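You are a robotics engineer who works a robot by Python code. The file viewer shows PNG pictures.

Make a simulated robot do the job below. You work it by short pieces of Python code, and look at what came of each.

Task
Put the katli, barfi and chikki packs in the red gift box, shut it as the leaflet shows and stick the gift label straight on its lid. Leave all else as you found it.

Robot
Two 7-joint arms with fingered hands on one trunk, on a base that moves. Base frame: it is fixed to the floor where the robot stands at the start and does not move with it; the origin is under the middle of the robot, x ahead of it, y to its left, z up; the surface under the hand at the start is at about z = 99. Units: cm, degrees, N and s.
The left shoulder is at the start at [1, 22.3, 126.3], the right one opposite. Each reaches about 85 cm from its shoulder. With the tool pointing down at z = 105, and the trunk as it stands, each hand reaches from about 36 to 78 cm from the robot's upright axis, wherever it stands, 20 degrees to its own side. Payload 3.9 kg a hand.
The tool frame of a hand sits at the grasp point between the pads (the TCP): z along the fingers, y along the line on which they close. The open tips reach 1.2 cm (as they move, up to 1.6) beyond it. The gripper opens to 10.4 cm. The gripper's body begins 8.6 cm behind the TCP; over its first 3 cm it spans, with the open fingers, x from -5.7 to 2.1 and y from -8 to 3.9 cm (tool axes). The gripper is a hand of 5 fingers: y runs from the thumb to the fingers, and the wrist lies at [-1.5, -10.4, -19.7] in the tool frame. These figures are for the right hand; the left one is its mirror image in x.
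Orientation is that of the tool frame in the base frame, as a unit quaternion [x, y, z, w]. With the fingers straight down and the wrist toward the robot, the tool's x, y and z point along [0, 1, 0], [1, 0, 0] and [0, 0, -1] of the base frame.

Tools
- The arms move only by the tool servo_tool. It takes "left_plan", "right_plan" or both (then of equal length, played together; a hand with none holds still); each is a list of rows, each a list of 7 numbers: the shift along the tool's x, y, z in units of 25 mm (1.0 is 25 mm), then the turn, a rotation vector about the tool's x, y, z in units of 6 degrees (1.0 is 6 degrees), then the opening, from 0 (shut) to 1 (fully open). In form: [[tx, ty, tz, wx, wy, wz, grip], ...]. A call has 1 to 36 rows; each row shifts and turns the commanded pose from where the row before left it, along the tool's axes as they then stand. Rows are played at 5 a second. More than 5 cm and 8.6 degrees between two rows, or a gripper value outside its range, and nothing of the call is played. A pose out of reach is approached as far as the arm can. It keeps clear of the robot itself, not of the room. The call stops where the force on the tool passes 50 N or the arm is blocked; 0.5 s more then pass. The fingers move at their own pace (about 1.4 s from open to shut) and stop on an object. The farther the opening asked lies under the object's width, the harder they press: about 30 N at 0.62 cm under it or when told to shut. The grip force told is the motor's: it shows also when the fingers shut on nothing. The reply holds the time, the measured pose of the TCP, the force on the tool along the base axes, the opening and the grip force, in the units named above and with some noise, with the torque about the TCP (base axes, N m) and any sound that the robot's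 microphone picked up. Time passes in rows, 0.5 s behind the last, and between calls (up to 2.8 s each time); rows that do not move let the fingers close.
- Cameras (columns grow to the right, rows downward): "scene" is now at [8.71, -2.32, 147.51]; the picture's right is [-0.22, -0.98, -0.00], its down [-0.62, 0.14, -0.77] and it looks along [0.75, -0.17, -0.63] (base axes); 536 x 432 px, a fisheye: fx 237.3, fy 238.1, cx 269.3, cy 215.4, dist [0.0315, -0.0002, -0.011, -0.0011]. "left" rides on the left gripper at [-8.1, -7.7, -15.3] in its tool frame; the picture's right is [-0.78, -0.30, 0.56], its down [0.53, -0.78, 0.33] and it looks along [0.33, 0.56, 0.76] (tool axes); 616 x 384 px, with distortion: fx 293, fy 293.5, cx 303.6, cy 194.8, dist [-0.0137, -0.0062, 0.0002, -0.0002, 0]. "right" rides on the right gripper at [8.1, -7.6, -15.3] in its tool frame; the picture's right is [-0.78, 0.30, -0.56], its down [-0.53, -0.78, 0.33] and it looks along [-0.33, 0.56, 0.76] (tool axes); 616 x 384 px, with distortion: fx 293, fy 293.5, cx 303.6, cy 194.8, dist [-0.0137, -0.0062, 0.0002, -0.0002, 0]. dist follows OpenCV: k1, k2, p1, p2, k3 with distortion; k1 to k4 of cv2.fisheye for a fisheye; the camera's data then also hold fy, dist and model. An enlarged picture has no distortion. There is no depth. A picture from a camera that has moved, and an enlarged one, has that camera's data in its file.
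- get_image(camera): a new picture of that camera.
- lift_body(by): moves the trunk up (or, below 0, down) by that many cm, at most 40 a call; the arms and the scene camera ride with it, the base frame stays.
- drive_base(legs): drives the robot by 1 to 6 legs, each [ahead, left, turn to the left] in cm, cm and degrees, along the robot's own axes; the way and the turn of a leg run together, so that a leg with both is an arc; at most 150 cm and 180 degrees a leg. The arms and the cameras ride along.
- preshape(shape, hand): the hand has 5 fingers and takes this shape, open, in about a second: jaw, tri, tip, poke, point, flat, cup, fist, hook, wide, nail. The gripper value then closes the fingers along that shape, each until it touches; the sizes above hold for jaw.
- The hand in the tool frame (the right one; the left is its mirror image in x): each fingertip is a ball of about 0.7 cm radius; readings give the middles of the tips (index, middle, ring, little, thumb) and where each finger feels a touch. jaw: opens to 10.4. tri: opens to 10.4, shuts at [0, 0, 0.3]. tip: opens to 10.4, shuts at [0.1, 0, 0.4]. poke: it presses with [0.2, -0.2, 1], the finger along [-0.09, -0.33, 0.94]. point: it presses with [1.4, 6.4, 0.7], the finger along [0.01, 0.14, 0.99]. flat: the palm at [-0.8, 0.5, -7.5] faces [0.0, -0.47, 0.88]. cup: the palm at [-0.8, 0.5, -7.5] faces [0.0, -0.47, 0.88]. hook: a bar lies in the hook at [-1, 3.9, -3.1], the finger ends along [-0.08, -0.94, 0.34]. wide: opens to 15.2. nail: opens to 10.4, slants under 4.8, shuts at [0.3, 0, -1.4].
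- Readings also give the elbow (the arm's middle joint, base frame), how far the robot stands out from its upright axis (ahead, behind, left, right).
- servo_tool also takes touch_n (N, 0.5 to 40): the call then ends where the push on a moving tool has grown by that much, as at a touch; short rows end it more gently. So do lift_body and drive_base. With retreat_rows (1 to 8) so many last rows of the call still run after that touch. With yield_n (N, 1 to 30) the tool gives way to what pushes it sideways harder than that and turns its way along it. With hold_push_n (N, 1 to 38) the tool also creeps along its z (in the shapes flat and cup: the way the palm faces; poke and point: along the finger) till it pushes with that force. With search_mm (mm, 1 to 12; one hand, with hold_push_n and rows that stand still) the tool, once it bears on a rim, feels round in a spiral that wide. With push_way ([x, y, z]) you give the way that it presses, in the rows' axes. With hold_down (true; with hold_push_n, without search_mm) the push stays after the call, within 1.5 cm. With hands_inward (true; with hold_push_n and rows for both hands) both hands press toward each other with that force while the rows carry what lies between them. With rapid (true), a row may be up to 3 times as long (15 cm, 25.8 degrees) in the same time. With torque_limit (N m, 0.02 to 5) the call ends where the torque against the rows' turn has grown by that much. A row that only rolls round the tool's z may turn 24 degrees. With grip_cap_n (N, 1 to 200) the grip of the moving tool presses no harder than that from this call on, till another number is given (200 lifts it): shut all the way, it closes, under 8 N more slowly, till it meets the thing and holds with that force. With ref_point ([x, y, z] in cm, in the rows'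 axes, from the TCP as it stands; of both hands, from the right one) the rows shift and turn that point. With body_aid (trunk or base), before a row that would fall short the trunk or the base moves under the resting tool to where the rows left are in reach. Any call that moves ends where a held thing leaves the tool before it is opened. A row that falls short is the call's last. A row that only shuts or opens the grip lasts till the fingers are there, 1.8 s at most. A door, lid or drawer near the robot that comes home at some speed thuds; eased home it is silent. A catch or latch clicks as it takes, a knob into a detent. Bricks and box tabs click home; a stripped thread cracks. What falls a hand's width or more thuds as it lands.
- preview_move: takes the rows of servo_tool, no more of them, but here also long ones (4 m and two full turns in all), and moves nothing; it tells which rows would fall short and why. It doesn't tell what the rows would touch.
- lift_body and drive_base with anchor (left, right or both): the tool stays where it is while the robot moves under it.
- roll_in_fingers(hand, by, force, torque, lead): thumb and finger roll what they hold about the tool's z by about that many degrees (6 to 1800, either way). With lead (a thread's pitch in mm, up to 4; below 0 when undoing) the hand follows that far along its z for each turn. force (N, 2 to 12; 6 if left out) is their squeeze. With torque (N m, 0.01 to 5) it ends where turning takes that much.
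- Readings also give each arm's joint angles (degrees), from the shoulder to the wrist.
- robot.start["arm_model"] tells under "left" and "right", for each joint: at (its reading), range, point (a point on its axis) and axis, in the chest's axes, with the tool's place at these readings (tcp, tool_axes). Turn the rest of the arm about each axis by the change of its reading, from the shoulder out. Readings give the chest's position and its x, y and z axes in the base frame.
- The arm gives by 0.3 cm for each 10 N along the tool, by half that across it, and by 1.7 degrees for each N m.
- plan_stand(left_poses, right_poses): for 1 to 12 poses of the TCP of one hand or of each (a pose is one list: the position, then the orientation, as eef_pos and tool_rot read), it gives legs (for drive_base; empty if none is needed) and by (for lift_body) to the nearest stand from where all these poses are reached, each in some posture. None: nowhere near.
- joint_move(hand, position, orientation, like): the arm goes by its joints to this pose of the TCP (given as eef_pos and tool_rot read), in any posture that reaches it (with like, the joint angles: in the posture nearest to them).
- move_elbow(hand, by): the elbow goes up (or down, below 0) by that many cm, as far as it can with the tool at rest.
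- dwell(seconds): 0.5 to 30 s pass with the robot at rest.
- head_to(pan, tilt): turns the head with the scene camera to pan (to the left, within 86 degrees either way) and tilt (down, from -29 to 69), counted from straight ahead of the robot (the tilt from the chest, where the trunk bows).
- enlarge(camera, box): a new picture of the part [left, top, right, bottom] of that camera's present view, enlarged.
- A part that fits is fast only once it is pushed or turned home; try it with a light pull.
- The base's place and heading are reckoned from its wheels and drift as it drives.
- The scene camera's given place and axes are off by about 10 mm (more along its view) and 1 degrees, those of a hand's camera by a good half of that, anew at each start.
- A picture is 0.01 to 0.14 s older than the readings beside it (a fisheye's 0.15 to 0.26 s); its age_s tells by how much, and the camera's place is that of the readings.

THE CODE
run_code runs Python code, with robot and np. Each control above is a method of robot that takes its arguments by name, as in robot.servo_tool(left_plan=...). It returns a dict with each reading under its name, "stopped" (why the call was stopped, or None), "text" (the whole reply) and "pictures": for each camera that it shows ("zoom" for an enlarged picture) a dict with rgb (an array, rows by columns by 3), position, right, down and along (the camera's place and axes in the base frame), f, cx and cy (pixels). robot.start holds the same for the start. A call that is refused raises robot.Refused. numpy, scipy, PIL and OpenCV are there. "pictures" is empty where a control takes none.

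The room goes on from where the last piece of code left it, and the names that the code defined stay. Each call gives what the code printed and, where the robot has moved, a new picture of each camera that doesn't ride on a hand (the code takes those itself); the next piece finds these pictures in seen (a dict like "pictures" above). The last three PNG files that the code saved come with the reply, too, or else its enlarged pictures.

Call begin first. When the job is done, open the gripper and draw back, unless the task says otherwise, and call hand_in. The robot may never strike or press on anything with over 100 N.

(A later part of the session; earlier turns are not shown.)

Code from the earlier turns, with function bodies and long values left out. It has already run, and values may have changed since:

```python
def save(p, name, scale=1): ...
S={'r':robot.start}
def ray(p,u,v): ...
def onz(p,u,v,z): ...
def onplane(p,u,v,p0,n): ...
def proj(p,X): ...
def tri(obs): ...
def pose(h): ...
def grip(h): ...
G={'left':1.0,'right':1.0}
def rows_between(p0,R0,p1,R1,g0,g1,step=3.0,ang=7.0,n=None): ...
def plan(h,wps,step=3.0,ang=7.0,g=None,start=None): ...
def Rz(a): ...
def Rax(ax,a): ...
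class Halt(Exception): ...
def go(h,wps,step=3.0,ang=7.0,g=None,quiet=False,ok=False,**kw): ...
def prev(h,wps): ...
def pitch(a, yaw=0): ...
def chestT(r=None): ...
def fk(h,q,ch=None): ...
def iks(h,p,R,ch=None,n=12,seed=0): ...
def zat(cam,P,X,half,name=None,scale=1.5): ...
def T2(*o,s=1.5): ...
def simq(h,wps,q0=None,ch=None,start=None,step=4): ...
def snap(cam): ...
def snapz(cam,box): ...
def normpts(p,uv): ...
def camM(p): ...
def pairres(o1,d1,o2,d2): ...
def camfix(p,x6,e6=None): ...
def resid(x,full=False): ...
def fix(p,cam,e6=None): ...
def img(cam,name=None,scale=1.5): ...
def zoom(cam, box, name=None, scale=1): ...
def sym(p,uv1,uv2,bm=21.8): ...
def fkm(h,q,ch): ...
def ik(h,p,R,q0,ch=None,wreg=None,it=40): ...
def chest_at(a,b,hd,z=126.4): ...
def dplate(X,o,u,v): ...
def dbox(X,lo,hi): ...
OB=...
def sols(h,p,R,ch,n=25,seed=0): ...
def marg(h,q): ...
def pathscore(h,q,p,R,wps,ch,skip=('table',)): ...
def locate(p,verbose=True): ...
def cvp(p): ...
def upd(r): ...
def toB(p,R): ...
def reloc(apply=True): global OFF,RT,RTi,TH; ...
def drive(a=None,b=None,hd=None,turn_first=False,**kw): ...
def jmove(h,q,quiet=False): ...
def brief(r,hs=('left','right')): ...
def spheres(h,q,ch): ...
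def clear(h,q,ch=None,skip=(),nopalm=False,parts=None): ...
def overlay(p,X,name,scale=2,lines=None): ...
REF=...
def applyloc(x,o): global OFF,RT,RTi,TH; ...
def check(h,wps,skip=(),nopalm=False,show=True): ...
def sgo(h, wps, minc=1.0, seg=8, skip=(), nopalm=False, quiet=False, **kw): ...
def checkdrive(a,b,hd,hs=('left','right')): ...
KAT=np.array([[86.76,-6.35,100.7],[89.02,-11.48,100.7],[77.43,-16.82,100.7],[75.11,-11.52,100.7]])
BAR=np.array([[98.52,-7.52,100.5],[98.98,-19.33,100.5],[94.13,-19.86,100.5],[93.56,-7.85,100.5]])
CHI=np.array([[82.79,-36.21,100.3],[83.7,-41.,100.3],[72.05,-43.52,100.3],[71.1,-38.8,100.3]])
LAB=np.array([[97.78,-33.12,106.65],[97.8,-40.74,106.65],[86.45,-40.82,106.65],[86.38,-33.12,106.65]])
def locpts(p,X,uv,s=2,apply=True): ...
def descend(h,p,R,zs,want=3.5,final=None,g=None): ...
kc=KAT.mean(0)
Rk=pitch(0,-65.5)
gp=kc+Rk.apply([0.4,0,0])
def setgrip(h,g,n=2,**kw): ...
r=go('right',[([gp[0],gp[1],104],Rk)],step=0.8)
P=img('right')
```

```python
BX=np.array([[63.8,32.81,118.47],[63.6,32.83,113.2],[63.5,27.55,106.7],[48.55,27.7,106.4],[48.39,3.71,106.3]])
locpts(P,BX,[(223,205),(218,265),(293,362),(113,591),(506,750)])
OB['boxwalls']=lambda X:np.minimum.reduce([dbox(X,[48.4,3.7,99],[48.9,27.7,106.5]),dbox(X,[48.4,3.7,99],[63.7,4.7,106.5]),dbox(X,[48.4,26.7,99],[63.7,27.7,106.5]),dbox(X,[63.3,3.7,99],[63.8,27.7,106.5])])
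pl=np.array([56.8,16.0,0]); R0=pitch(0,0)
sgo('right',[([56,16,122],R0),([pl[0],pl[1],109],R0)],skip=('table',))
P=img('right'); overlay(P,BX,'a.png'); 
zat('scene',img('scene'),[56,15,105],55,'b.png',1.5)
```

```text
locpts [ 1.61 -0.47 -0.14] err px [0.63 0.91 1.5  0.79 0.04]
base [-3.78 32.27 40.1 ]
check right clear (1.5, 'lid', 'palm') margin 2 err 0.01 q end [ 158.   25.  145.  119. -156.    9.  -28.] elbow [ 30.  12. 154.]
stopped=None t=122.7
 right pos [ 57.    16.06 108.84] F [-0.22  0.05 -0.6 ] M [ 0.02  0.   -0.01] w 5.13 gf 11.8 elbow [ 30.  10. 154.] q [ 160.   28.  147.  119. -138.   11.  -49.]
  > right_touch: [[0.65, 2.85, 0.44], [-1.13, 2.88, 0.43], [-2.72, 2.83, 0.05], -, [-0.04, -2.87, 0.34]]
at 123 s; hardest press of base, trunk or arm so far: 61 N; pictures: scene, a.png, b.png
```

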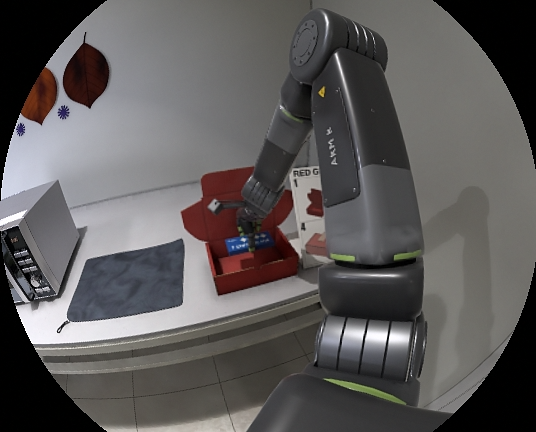

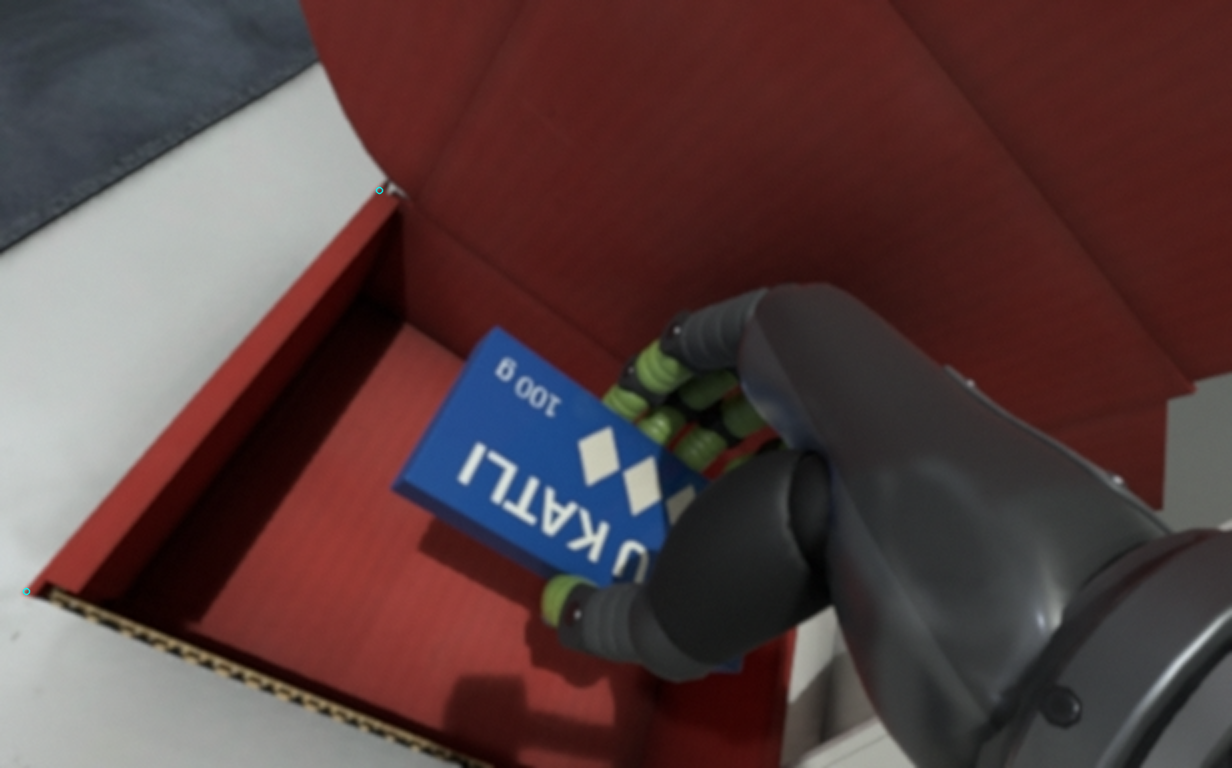

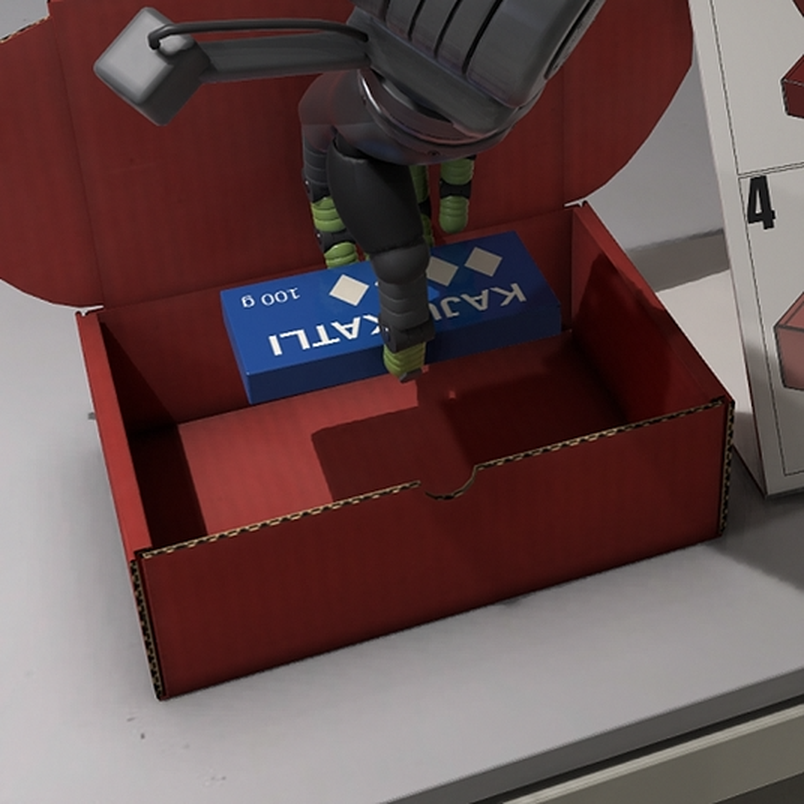

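```python
r=upd(robot.move_elbow(hand='right',by=-5)); brief(r,('right',))
sgo('right',[([pl[0],pl[1],102.3],R0)],skip=('table',))
r=go('right',[([pl[0],pl[1],100.0],R0)],step=0.25,touch_n=3,ok=True)
if r['stopped'] and r['right_eef_pos'][2]<101.2:
    setgrip('right',0.68,n=3)
    sgo('right',[([pl[0]-0.3,pl[1],108],R0),([54,16,122],R0)],skip=('table',),minc=0.5)
    P=img('right','a.png')
```

```text
stopped=None t=123.2
 right pos [ 56.96  16.05 108.85] F [ 0.58 -0.27 -0.9 ] M [0.04 0.02 0.  ] w 5.13 gf 11.8 elbow [ 30.  10. 154.] q [ 160.   28.  147.  119. -138.   11.  -49.]
  > right_touch: [[0.68, 2.87, 0.39], [-1.1, 2.9, 0.34], [-2.68, 2.8, 0.03], -, [-0.04, -2.89, 0.29]]
  > right hand out of reach, approached as far as the arm can: row 1
check right clear (1.5, 'lid', 'palm') margin 2 err 2.73 q end [ 159.   40.  145.  119. -162.   17.  -34.] elbow [ 33.   5. 150.]
check right clear (1.5, 'lid', 'palm') margin 2 err 2.73 q end [ 159.   40.  145.  119. -162.   17.  -34.] elbow [ 33.   5. 150.]
Traceback (most recent call last):
  File "code43", line 3, in <module>
    sgo('right',[([pl[0],pl[1],102.3],R0)],skip=('table',))
    ~~~^^^^^^^^^^^^^^^^^^^^^^^^^^^^^^^^^^^^^^^^^^^^^^^^^^^^
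  File "code35", line 21, in sgo
    check(h,segs[i:],skip,nopalm); raise Halt('unsafe at seg %d'%i)
                                   ^^^^^^^^^^^^^^^^^^^^^^^^^^^^^^^^
Halt: unsafe at seg 0
at 123 s; hardest press of base, trunk or arm so far: 61 N; pictures: scene
```

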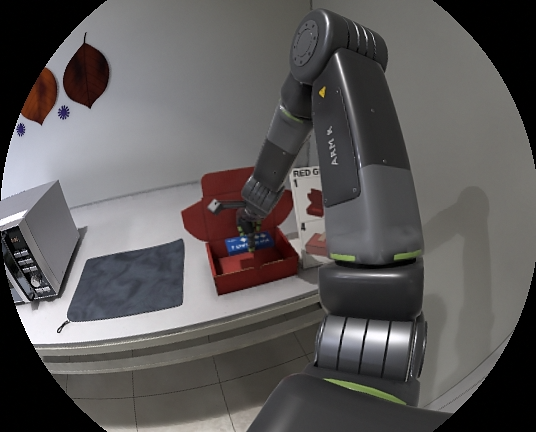

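```python
r=upd(robot.lift_body(by=-6,touch_n=4)); brief(r,('right',)); print(r['chest'],r['chest axes'],pose('right')[1].as_matrix())
```

```text
stopped=None t=127.6
 right pos [ 56.84  16.   102.9 ] F [ 0.17 -0.27 -1.4 ] M [0.   0.   0.03] w 5.13 gf 12.4 elbow [ 30.   9. 148.] q [ 163.   30.  147.  120. -135.   12.  -54.]
  > right_touch: [[0.56, 2.84, 0.4], [-1.11, 2.89, 0.44], [-2.69, 2.77, 0.02], -, [-0.08, -2.88, 0.28]]
[ -6.17  30.36 121.82] [[0.9004, 0.4349, -0.0139], [-0.435, 0.9004, 0.0], [0.0125, 0.006, 0.9999]] [[-0.  1. -0.]
 [ 1.  0.  0.]
 [ 0. -0. -1.]]
at 128 s; hardest press of base, trunk or arm so far: 61 N; pictures: scene
```

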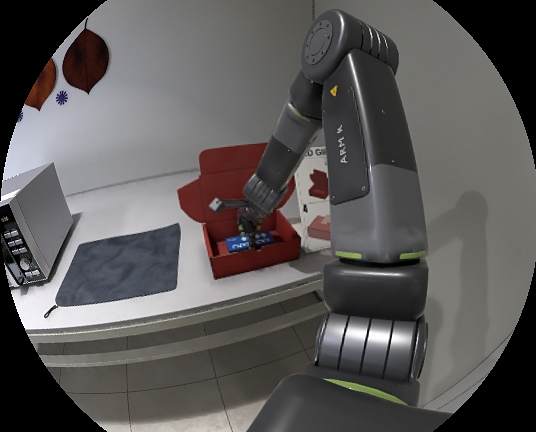

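```python
r=upd(robot.lift_body(by=-1.6,touch_n=3)); brief(r,('right',))
for i in range(3):
    if r['stopped'] or r['right_contact_force'][2]>0.3: break
    r=upd(robot.lift_body(by=-0.4,touch_n=2)); brief(r,('right',))
```

```text
stopped=None t=129.2
 right pos [ 56.72  15.88 101.3 ] F [-0.39  0.73 -1.5 ] M [ 0.01 -0.03  0.  ] w 5.13 gf 12.2 elbow [ 30.   9. 146.] q [ 164.   29.  146.  120. -133.   12.  -56.]
  > right_touch: [[0.52, 2.93, 0.43], [-1.11, 2.89, 0.4], [-2.74, 2.73, -0.03], -, [0.02, -2.91, 0.28]]
stopped=None t=130.1
 right pos [ 56.78  15.94 100.96] F [ 0.36  1.02 -0.8 ] M [-0.02  0.    0.01] w 5.13 gf 12.3 elbow [ 30.   9. 146.] q [ 164.   30.  147.  120. -134.   13.  -56.]
  > right_touch: [[0.52, 2.98, 0.38], [-1.1, 2.92, 0.49], [-2.65, 2.7, 0.03], -, [0.03, -2.97, 0.24]]
stopped=the force on the tool changed by as much as was asked; the commanded pose is now the measured one t=131.2
 right pos [ 56.78  15.98 100.73] F [-0.58 -0.15 -0.8 ] M [ 0.    0.   -0.03] w 5.19 gf 11.7 elbow [ 30.   9. 146.] q [ 165.   30.  146.  120. -132.   13.  -57.]
  > right_touch: [[0.61, 2.86, 0.51], [-1.14, 2.91, 0.45], [-2.67, 2.81, 0.01], -, [0.07, -2.89, 0.3]]
  > stopped: the force on the tool changed by as much as was asked; the commanded pose is now the measured one
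at 131 s; hardest press of base, trunk or arm so far: 61 N; pictures: scene
```

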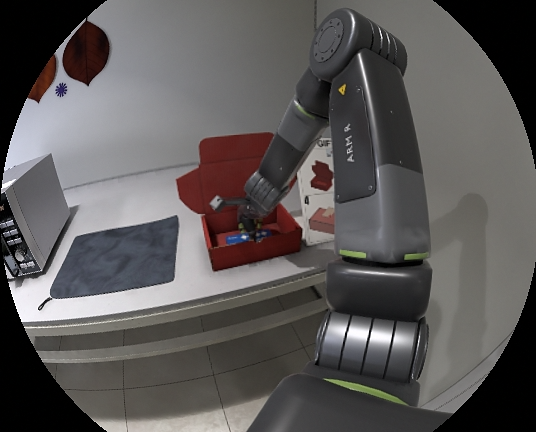

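```python
setgrip('right',0.66,n=3)
r=upd(robot.lift_body(by=8.1)); brief(r,('right',)); print(r['chest'])
sgo('right',[([54,16,122],R0),([52,14,134],pitch(0,-10))],skip=('table',),minc=0.3)
P=img('right'); overlay(P,BX,'a.png')
```

```text
stopped=None t=132.8
 right pos [ 56.76  15.96 100.6 ] F [ 0.   -0.41  0.8 ] M [ 0.05 -0.04  0.05] w 6.77 gf 0.2 elbow [ 30.   9. 146.] q [ 165.   30.  146.  120. -133.   13.  -57.]
  > left_mean force: [-0.29, 0.04, 0.12]
  > right_mean force: [0.01, -0.11, 0.24]
stopped=None t=134.3
 right pos [ 56.88  15.95 108.62] F [ 0.73 -0.44  0.5 ] M [ 0.04 -0.02  0.  ] w 6.77 gf 0.2 elbow [ 30.  10. 154.] q [ 160.   28.  147.  119. -138.   11.  -50.]
[ -6.47  30.14 127.39]
check right clear (1.2, 'lid', 'finger') margin 2 err 0.0 q end [ 162.  -15.  115.  108. -141.  -45.  -26.] elbow [ 15.  28. 158.]
stopped=None t=139.6
 right pos [ 52.19  14.17 133.99] F [-0.78 -0.19  1.  ] M [-0.01 -0.03 -0.02] w 6.77 gf 0.1 elbow [ 13.  23. 159.] q [ 170.  -11.  124.  107. -157.  -40.  -13.]
at 140 s; hardest press of base, trunk or arm so far: 61 N; pictures: scene, a.png
```

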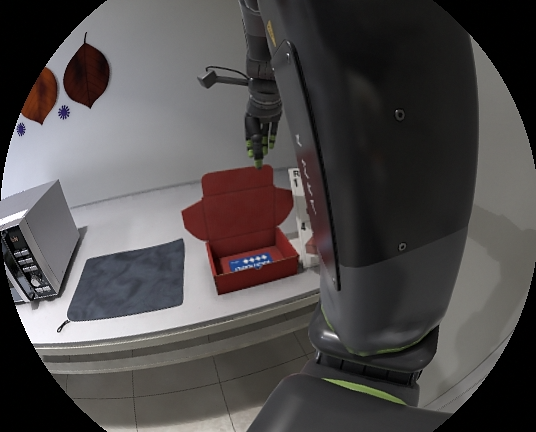

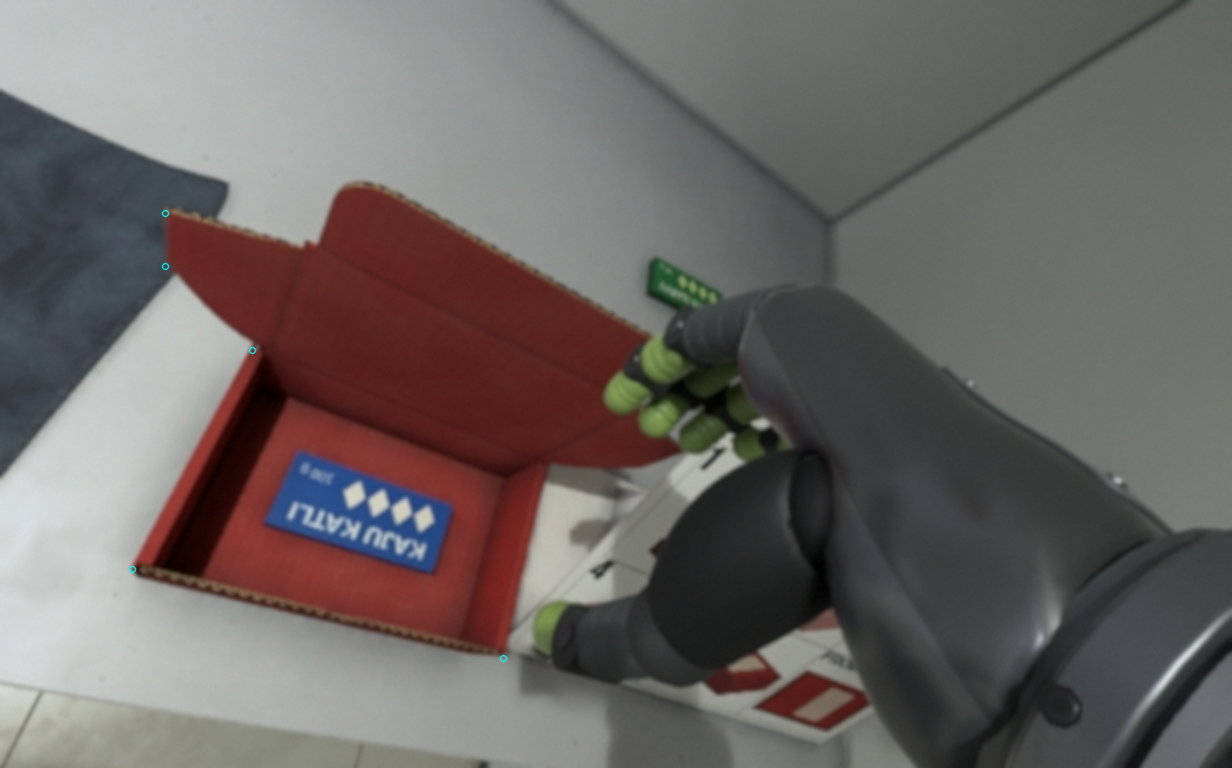

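```python
sgo('right',[([60,12,136],pitch(0,-8))],g=0.76)
r=upd(robot.move_elbow(hand='right',by=-4)); brief(r,('right',))
if checkdrive(24.5,6,40)>3: drive(24.5,6,40)
P=img('right'); overlay(P,np.vstack([BAR,CHI,LAB]),'a.png')
```

```text
check right clear (6.2, 'lid', 'tip') margin 2 err 0.0 q end [ 163.    1.  124.   88. -158.  -45.  -14.] elbow [ 21.  21. 158.]
stopped=None t=141.7
 right pos [ 59.85  11.96 136.08] F [-0.27 -0.58  0.1 ] M [ 0.01 -0.01 -0.01] w 7.87 gf 0.0 elbow [ 21.  21. 159.] q [ 163.    1.  124.   88. -159.  -45.  -13.]
stopped=None t=142.8
 right pos [ 60.08  12.18 136.02] F [ 0.27 -0.65 -0.3 ] M [-0.04  0.02  0.01] w 7.87 gf 0.0 elbow [ 24.  28. 155.] q [ 148.   -6.  104.   89. -128.  -56.  -32.]
drive clearance [(30.1, 'table', 'tip'), (6.8, 'lid', 'tip')]
drive None [24.84  5.01 40.1 ]
at 146 s; hardest press of base, trunk or arm so far: 61 N; pictures: scene, a.png
```

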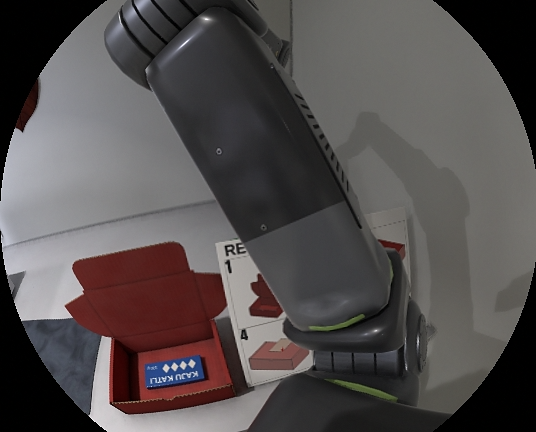

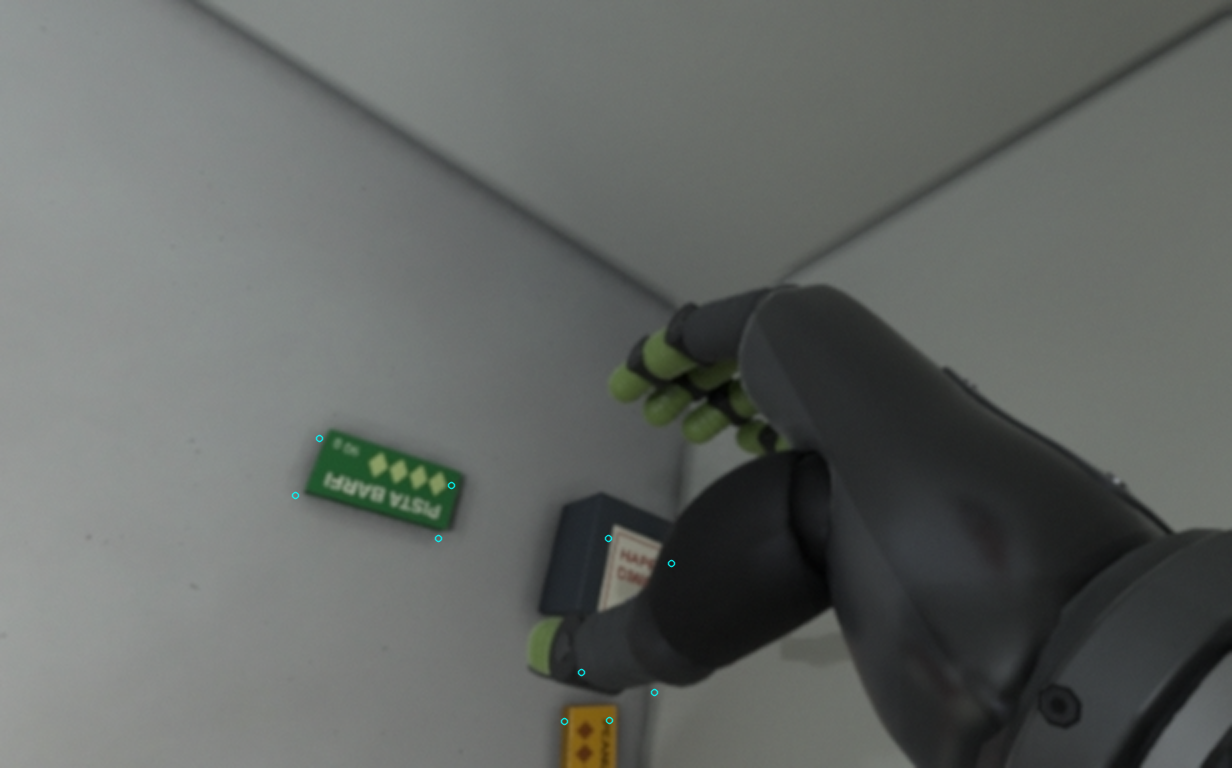

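```python
BAR=np.array([[98.45,-7.5,100.35],[99.1,-19.4,100.35],[94.05,-19.7,100.35],[93.4,-7.8,100.35]])
locpts(P,np.vstack([BAR,LAB[:1],CHI[:2]]),[(329,429),(466,475),(452,528),(306,489),(614,526),(569,707),(617,706)])
bc=BAR.mean(0); Rb=pitch(0,3)
sgo('right',[([bc[0],bc[1],130],Rb)])
descend('right',bc,Rb,[123,116,109],want=3.0)
P=img('right'); overlay(P,np.vstack([BAR,CHI,LAB]),'a.png')
```

```text
locpts [-1.17  0.63 -0.18] err px [0.77 2.36 2.66 1.36 0.77 1.61 0.24]
base [23.7   5.83 39.91]
check right clear (14.0, 'leaflet', 'upper') margin 21 err 0.0 q end [ 141.    9.  113.   75. -125.  -52.  -40.] elbow [ 59.  -3. 152.]
stopped=None t=148.0
 right pos [ 96.27 -13.57 130.05] F [-0.19 -0.05  0.7 ] M [0.01 0.02 0.01] w 7.87 gf 0.1 elbow [ 59.  -3. 152.] q [ 142.    9.  114.   74. -126.  -51.  -40.]
check right clear (7.5, 'leaflet', 'upper') margin 2 err 0.01 q end [128.  31. 145.  87. -80. -14. -99.] elbow [ 67. -10. 143.]
check right clear (7.5, 'leaflet', 'upper') margin 2 err 0.01 q end [128.  30. 145.  87. -80. -14. -99.] elbow [ 67. -10. 143.]
check right clear (7.5, 'leaflet', 'upper') margin 2 err 0.01 q end [128.  31. 145.  87. -80. -14. -99.] elbow [ 67. -10. 143.]
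stopped=None t=151.6
 right pos [ 96.44 -13.49 109.04] F [-0.32  0.02  0.  ] M [-0.   -0.02  0.  ] w 7.87 gf 0.1 elbow [ 64.  -8. 148.] q [ 137.   24.  137.   89. -111.  -18.  -66.]
at 152 s; hardest press of base, trunk or arm so far: 61 N; pictures: scene, a.png
```

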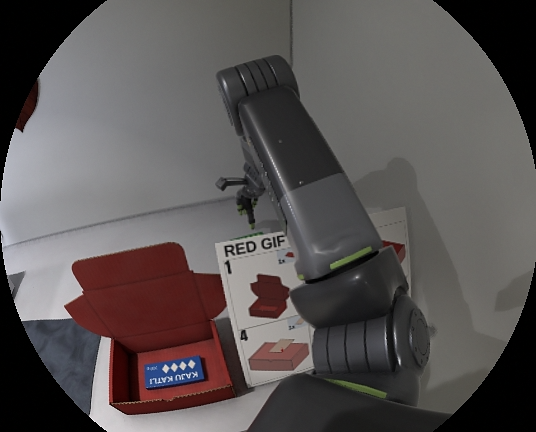

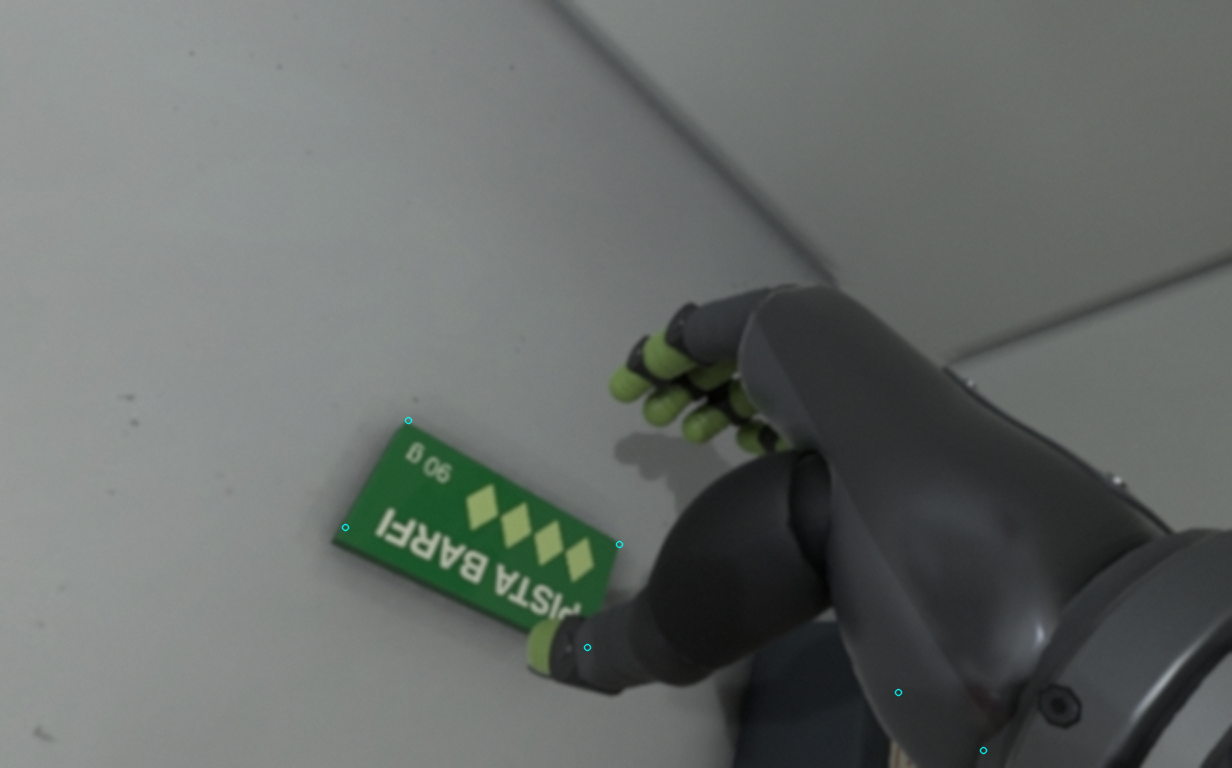

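```python
c3=[onz(P,u/2,v/2,100.35) for u,v in [(406,422),(620,544),(333,534)]]; print(c3)
bc=(c3[1]+c3[2])/2; d=c3[0]-c3[1]; yb=np.degrees(np.arctan2(d[1],d[0]))-90; print(bc,yb)
Rb=pitch(0,yb); gp=bc+Rb.apply([0.4,0,0])
def pickup(gp,R,cap=12):
    sgo('right',[([gp[0],gp[1],102.2],R)],skip=('table',),quiet=True,minc=0.3)
    r=go('right',[([gp[0],gp[1],99.7],R)],step=0.25,touch_n=2.5,ok=True)
    z=r['right_eef_pos'][2]
    if not(r['stopped'] and z<100.45): raise Halt('touch at %.2f'%z)
    go('right',[([gp[0],gp[1],z+0.17],R)],quiet=True)
    setgrip('right',0.33,n=4,grip_cap_n=cap)
    go('right',[([gp[0],gp[1],104],R)],step=0.8)
pickup(gp,Rb); P=img('right','a.png')
```

```text
[array([ 98.33,  -7.52, 100.35]), array([ 99.12, -19.5 , 100.35]), array([ 92.96,  -7.62, 100.35])]
[ 96.04 -13.56 100.35] 3.7752976147263553
stopped=stopped in row 10 (right hand): the force on the tool changed by as much as was asked; the commanded pose now lies on the row's line, as far along as the tool got t=155.2
 right pos [ 96.02 -13.16 100.18] F [0.68 0.17 0.5 ] M [-0.01 -0.04 -0.02] w 7.88 gf 0.0 elbow [ 68.  -4. 141.] q [120.  21. 136.  88. -72. -27. -95.]
  > right_touch: [-, [-0.67, 4.69, 1.2], -, -, -]
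stopped=None t=157.1
 right pos [ 96.21 -13.12 100.45] F [ 0.58 -0.27  0.8 ] M [0.02 0.   0.03] w 4.87 gf 12.3 elbow [ 67.  -3. 141.] q [118.  20. 134.  88. -74. -28. -91.]
  > left_mean force: [-0.02, 0.05, 0.1]
  > right_mean force: [0.19, 0.09, 0.35]
  > right_touch: [[0.63, 2.7, 0.39], [-1.09, 2.59, 0.42], [-2.74, 2.56, 0.04], -, [0.15, -2.85, 0.28]]
stopped=None t=158.6
 right pos [ 95.97 -13.39 103.91] F [ 0.39  0.1  -1.2 ] M [-0.02 -0.01  0.  ] w 4.68 gf 12.4 elbow [ 67.  -2. 142.] q [121.  16. 129.  90. -80. -32. -84.]
  > right_touch: [[0.56, 2.46, 0.42], [-1.09, 2.46, 0.41], [-2.84, 2.52, -0.04], -, [-0.01, -2.98, 0.26]]
at 159 s; hardest press of base, trunk or arm so far: 61 N; pictures: scene, a.png
```

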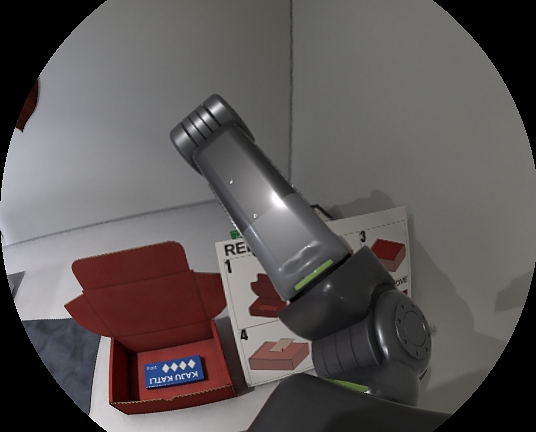

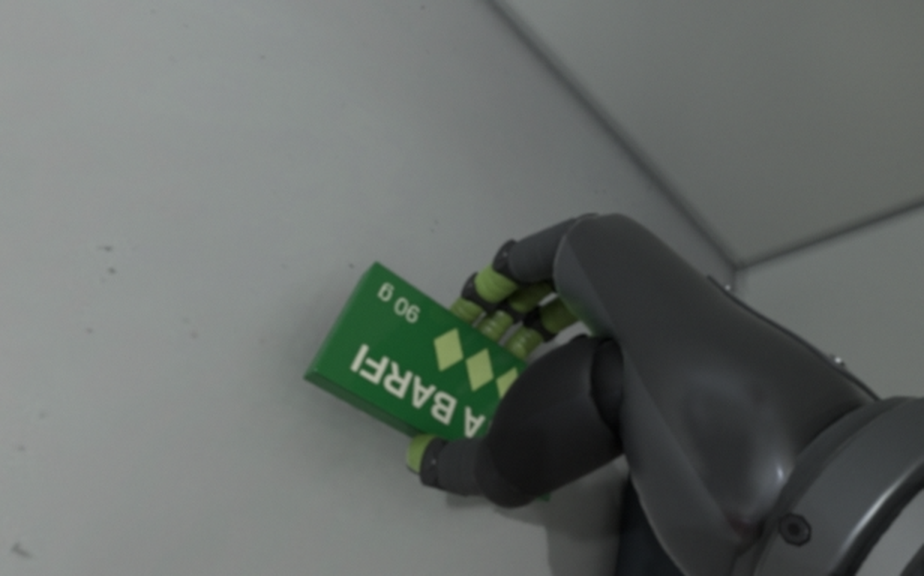

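```python
sgo('right',[([gp[0],gp[1],120],Rb),([91,-13,135],pitch(0,0))],skip=('table',))
if checkdrive(-13,34,40)>3: drive(-13,34,40)
sgo('right',[([53.5,15.6,132],pitch(0,0))])
P=img('right'); overlay(P,BX,'a.png')
```

```text
check right clear (8.3, 'leaflet', 'upper') margin 20 err 0.0 q end [ 141.   -2.  101.   82. -118.  -62.  -41.] elbow [ 55.   2. 153.]
stopped=None t=164.4
 right pos [ 90.93 -13.15 135.08] F [ 0.07 -0.29 -1.  ] M [ 0.01  0.03 -0.01] w 4.74 gf 12.3 elbow [ 55.   2. 153.] q [ 142.   -2.  101.   82. -118.  -61.  -42.]
  > right_touch: [[0.63, 2.62, 0.48], [-1.08, 2.67, 0.34], [-2.67, 2.58, 0.08], -, [-0.09, -2.96, 0.28]]
drive clearance [(30.3, 'table', 'tip'), (5.8, 'lid', 'tip')]
drive None [-13.61  35.24  39.81]
check right clear (6.7, 'lid', 'tip') margin 22 err 0.0 q end [ 140.   -1.  103.   86. -116.  -57.  -46.] elbow [ 18.  31. 153.]
stopped=None t=168.7
 right pos [ 53.43  15.41 132.11] F [-0.39  0.32 -1.5 ] M [ 0.02 -0.03  0.01] w 4.74 gf 11.8 elbow [ 19.  31. 153.] q [ 140.   -1.  103.   87. -115.  -58.  -46.]
  > right_touch: [[0.62, 2.58, 0.43], [-0.96, 2.64, 0.37], [-2.69, 2.5, 0.08], -, [0.05, -2.97, 0.25]]
at 169 s; hardest press of base, trunk or arm so far: 61 N; pictures: scene, a.png
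```

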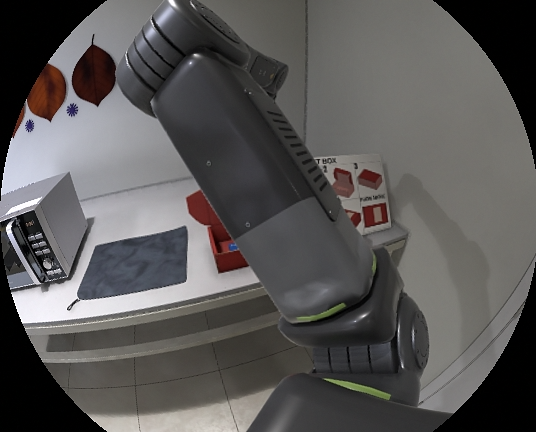

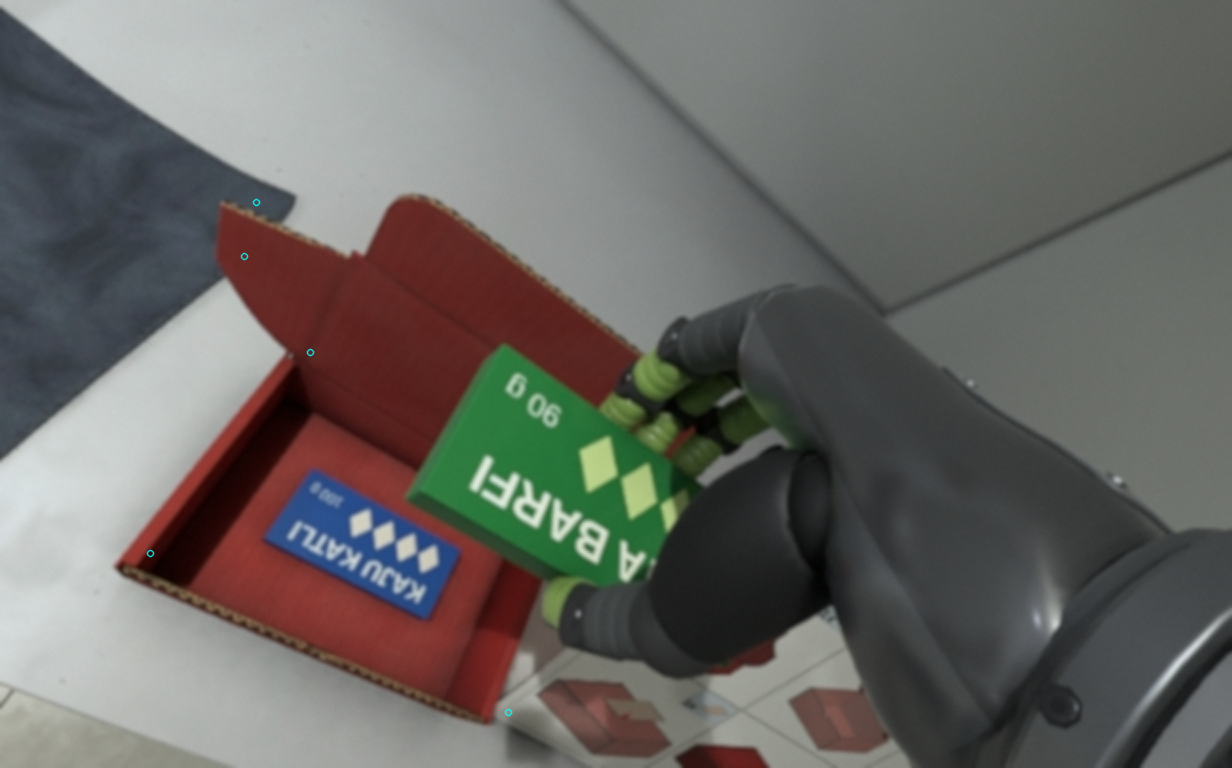

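```python
locpts(P,BX,[(221,202),(216,260),(289,355),(117,568),(491,723)])
kk=[onz(P if False else img('right'),u/2,v/2,101.0) for u,v in [(312,471),(428,619)]]; print(kk,(kk[0]+kk[1])/2)
def place(pl,R,zexp,gopen):
    sgo('right',[([55.5,pl[1],122],R),([pl[0],pl[1],110],R),([pl[0],pl[1],zexp+1.6],R)],skip=('table',),minc=0.8)
    r=go('right',[([pl[0],pl[1],zexp-0.7],R)],step=0.25,touch_n=2.5,ok=True)
    if not(r['stopped'] and abs(r['right_eef_pos'][2]-zexp)<0.8): raise Halt('no touch')
    setgrip('right',gopen,n=3)
    sgo('right',[([pl[0]-0.2,pl[1],109],R),([54,16,122],R),([52,14,134],pitch(0,-10))],skip=('table',),minc=0.3)
place([56.9,16.0],R0,102.35,0.63)
P=img('right'); overlay(P,BX,'a.png')
```

```text
locpts [ 1.09 -0.85 -0.33] err px [0.86 0.57 1.08 1.24 0.26]
base [-12.45  34.74  39.48]
[array([ 59.12,  21.97, 101.  ]), array([ 53.37,   9.17, 101.  ])] [ 56.25  15.57 101.  ]
check right clear (1.4, 'lid', 'palm') margin 17 err 0.0 q end [123.  12. 130.  97. -72. -30. -88.] elbow [ 29.  29. 144.]
stopped=None t=173.9
 right pos [ 56.88  15.89 103.97] F [-0.44  0.1   0.4 ] M [ 0.02 -0.01  0.02] w 4.63 gf 12.1 elbow [ 29.  29. 143.] q [123.  12. 129.  98. -72. -30. -88.]
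  > right_touch: [[0.57, 2.6, 0.44], [-1.08, 2.62, 0.5], [-2.75, 2.52, 0.0], -, [0.04, -2.92, 0.36]]
stopped=stopped in row 10 (right hand): the force on the tool changed by as much as was asked; the commanded pose now lies on the row's line, as far along as the tool got t=176.4
 right pos [ 56.89  16.12 102.27] F [-0.19 -0.05  0.2 ] M [-0.03 -0.04  0.  ] w 4.67 gf 11.9 elbow [ 29.  29. 142.] q [120.  13. 130.  97. -68. -30. -91.]
  > right_touch: [[0.5, 2.59, 0.42], [-1.07, 2.57, 0.5], [-2.86, 2.44, -0.07], -, [-0.02, -2.92, 0.28]]
stopped=None t=177.9
 right pos [ 56.89  16.17 102.29] F [-0.44 -0.31 -0.5 ] M [ 0.01  0.02 -0.01] w 6.76 gf 0.1 elbow [ 29.  29. 142.] q [120.  13. 130.  97. -68. -30. -91.]
  > left_mean force: [0.11, 0.01, 0.06]
  > right_mean force: [0.03, -0.11, -0.04]
check right clear (0.9, 'lid', 'finger') margin 17 err 0.0 q end [ 141.   -6.   99.   90. -120.  -57.  -36.] elbow [ 17.  33. 153.]
stopped=None t=184.0
 right pos [ 51.87  13.98 133.88] F [ 0.36 -0.63 -0.3 ] M [ 0.01 -0.01 -0.03] w 6.76 gf 0.1 elbow [ 15.  29. 156.] q [ 151.   -4.  112.   90. -136.  -48.  -27.]
at 184 s; hardest press of base, trunk or arm so far: 61 N; pictures: scene, a.png
```

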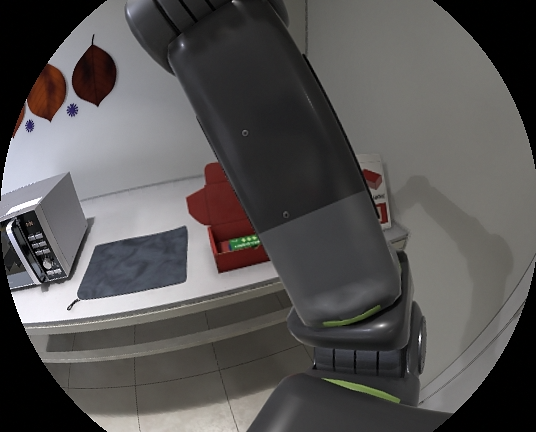

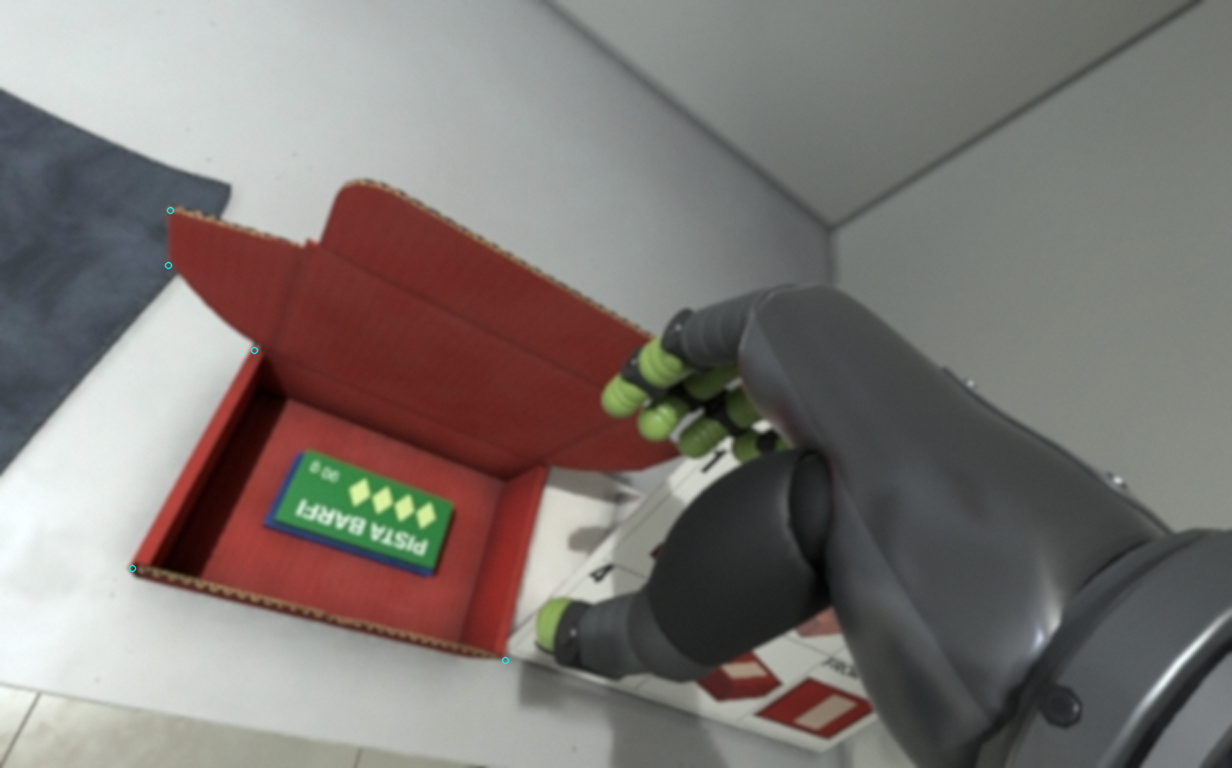

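```python
sgo('right',[([44,4,136],pitch(0,-62))],g=0.68)
if checkdrive(24,2,40)>3: drive(24,2,40)
P=img('right'); overlay(P,np.vstack([CHI,LAB]),'a.png')
```

```text
check right clear (9.6, 'lid', 'tip') margin 14 err 0.0 q end [ 136.   -8.   86.   94. -144.  -60.   13.] elbow [ 18.  35. 151.]
stopped=None t=188.1
 right pos [ 43.88   4.06 136.06] F [-0.01  1.75  0.4 ] M [-0.02 -0.01 -0.03] w 7.19 gf 0.0 elbow [ 14.  32. 154.] q [ 146.   -9.   97.   95. -159.  -55.   24.]
drive clearance [(29.1, 'boxwalls', 'tip'), (9.1, 'leaflet', 'tip')]
drive None [24.75  1.14 39.98]
at 192 s; hardest press of base, trunk or arm so far: 61 N; pictures: scene, a.png
```

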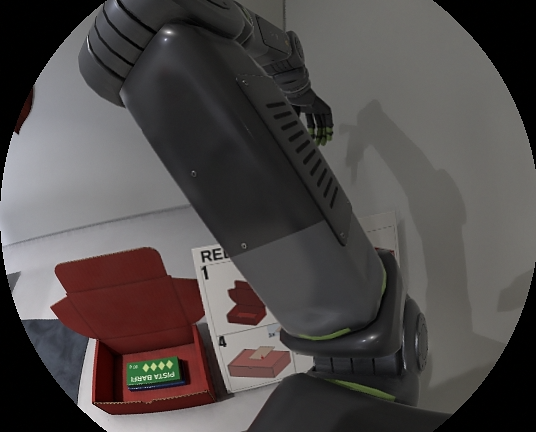

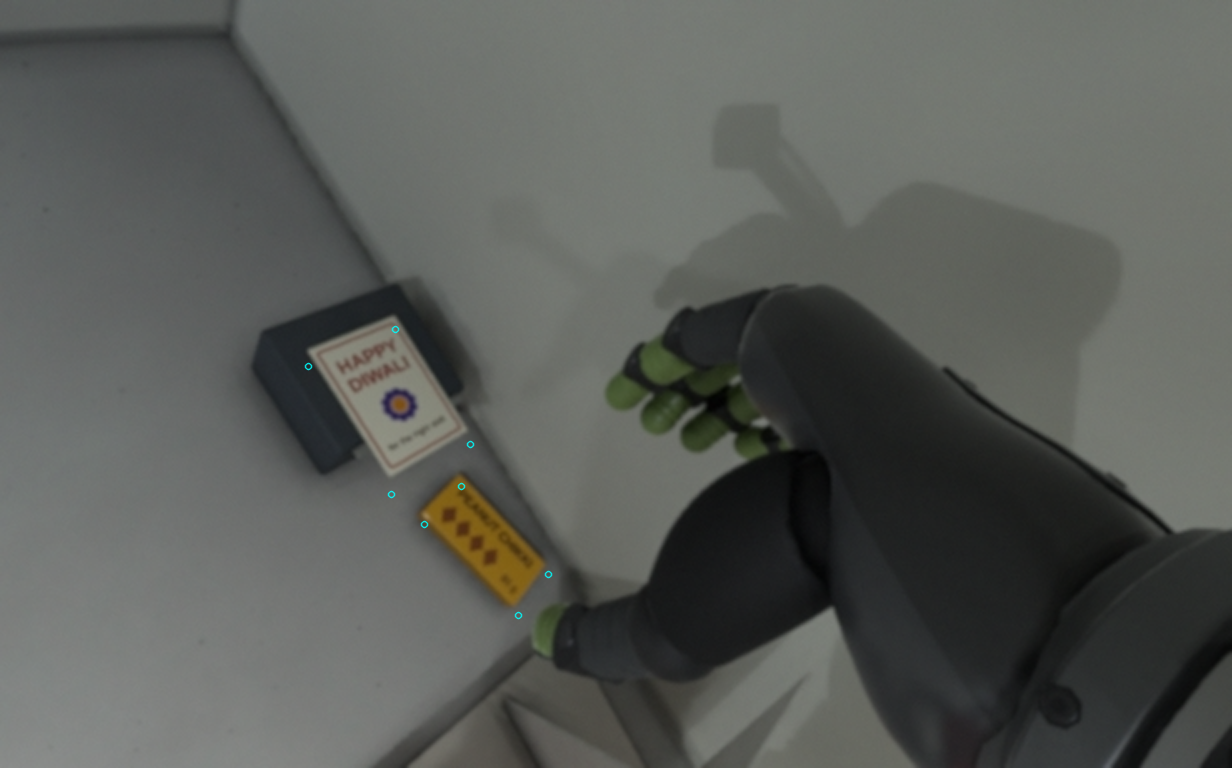

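```python
locpts(P,LAB,[(307,350),(396,316),(466,431),(390,476)])
P=img('right'); cz=100.2
c4=np.array([onz(P,u/2,v/2,cz) for u,v in [(421,513),(459,476),(546,566),(514,604)]]); print(c4,c4.mean(0))
Rc=pitch(0,-77.5)
sgo('right',[([79,-36,132],Rc)])
r=upd(robot.move_elbow(hand='right',by=-2)); brief(r,('right',))
check('right',[([78.8,-39.4,100.3],Rc)],skip=('table','wall'))
descend('right',[79,-36.5],Rc,[125,118,111],want=3.0,final=[78.8,-39.4,100.3],g=0.62)
P=img('right'); overlay(P,np.vstack([c4,LAB]),'a.png'); print(S['r']['right_fingertips'])
```

```text
locpts [-1.33  0.48  0.62] err px [0.33 0.47 1.06 0.88]
base [23.22  0.97 40.59]
[[ 82.52 -36.1  100.2 ]
 [ 83.46 -40.92 100.2 ]
 [ 71.66 -43.48 100.2 ]
 [ 70.95 -38.78 100.2 ]] [ 77.15 -39.82 100.2 ]
check right clear (3.9, 'wall', 'finger') margin 5 err 0.0 q end [ 140.   -0.   91.   95. -159.  -53.   33.] elbow [ 56.  -3. 153.]
stopped=None t=193.6
 right pos [ 78.8  -35.93 132.1 ] F [-0.9  -0.54 -0.4 ] M [-0.   -0.03 -0.01] w 7.22 gf 0.1 elbow [ 58.  -1. 150.] q [ 133.   -0.   83.   96. -147.  -57.   24.]
stopped=None t=194.3
 right pos [ 78.94 -35.88 132.11] F [-0.99 -0.15 -0.4 ] M [-0.02 -0.01  0.04] w 7.22 gf 0.1 elbow [ 59.  -1. 148.] q [ 128.    0.   79.   96. -141.  -59.   19.]
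check right clear (4.2, 'leaflet', 'fore') margin 24 err 0.0 q end [ 116.   22.  119.  108. -112.  -10.    7.] elbow [ 68.  -8. 140.]
check right clear (3.7, 'leaflet', 'upper') margin 26 err 0.0 q end [ 112.   19.  117.  108. -103.  -15.    0.] elbow [ 68.  -6. 138.]
check right clear (3.7, 'leaflet', 'upper') margin 28 err 0.0 q end [ 112.   19.  117.  109. -102.  -15.   -1.] elbow [ 68.  -6. 138.]
check right clear (3.9, 'leaflet', 'upper') margin 30 err 0.0 q end [ 113.   20.  117.  109. -103.  -14.    0.] elbow [ 68.  -7. 139.]
stopped=None t=198.5
 right pos [ 78.89 -36.56 111.03] F [ 0.24  0.27 -0.6 ] M [ 0.03 -0.   -0.02] w 6.53 gf 0.1 elbow [ 64.  -0. 141.] q [ 115.    6.  101.  112. -116.  -32.   11.]
[[0.59, 3.88, 0.46], [-1.1, 3.89, 0.45], [-2.76, 4.04, 0.03], [-4.3, 4.13, -1.12], [-0.03, -4.02, 0.29]]
at 198 s; hardest press of base, trunk or arm so far: 61 N; pictures: scene, a.png
```

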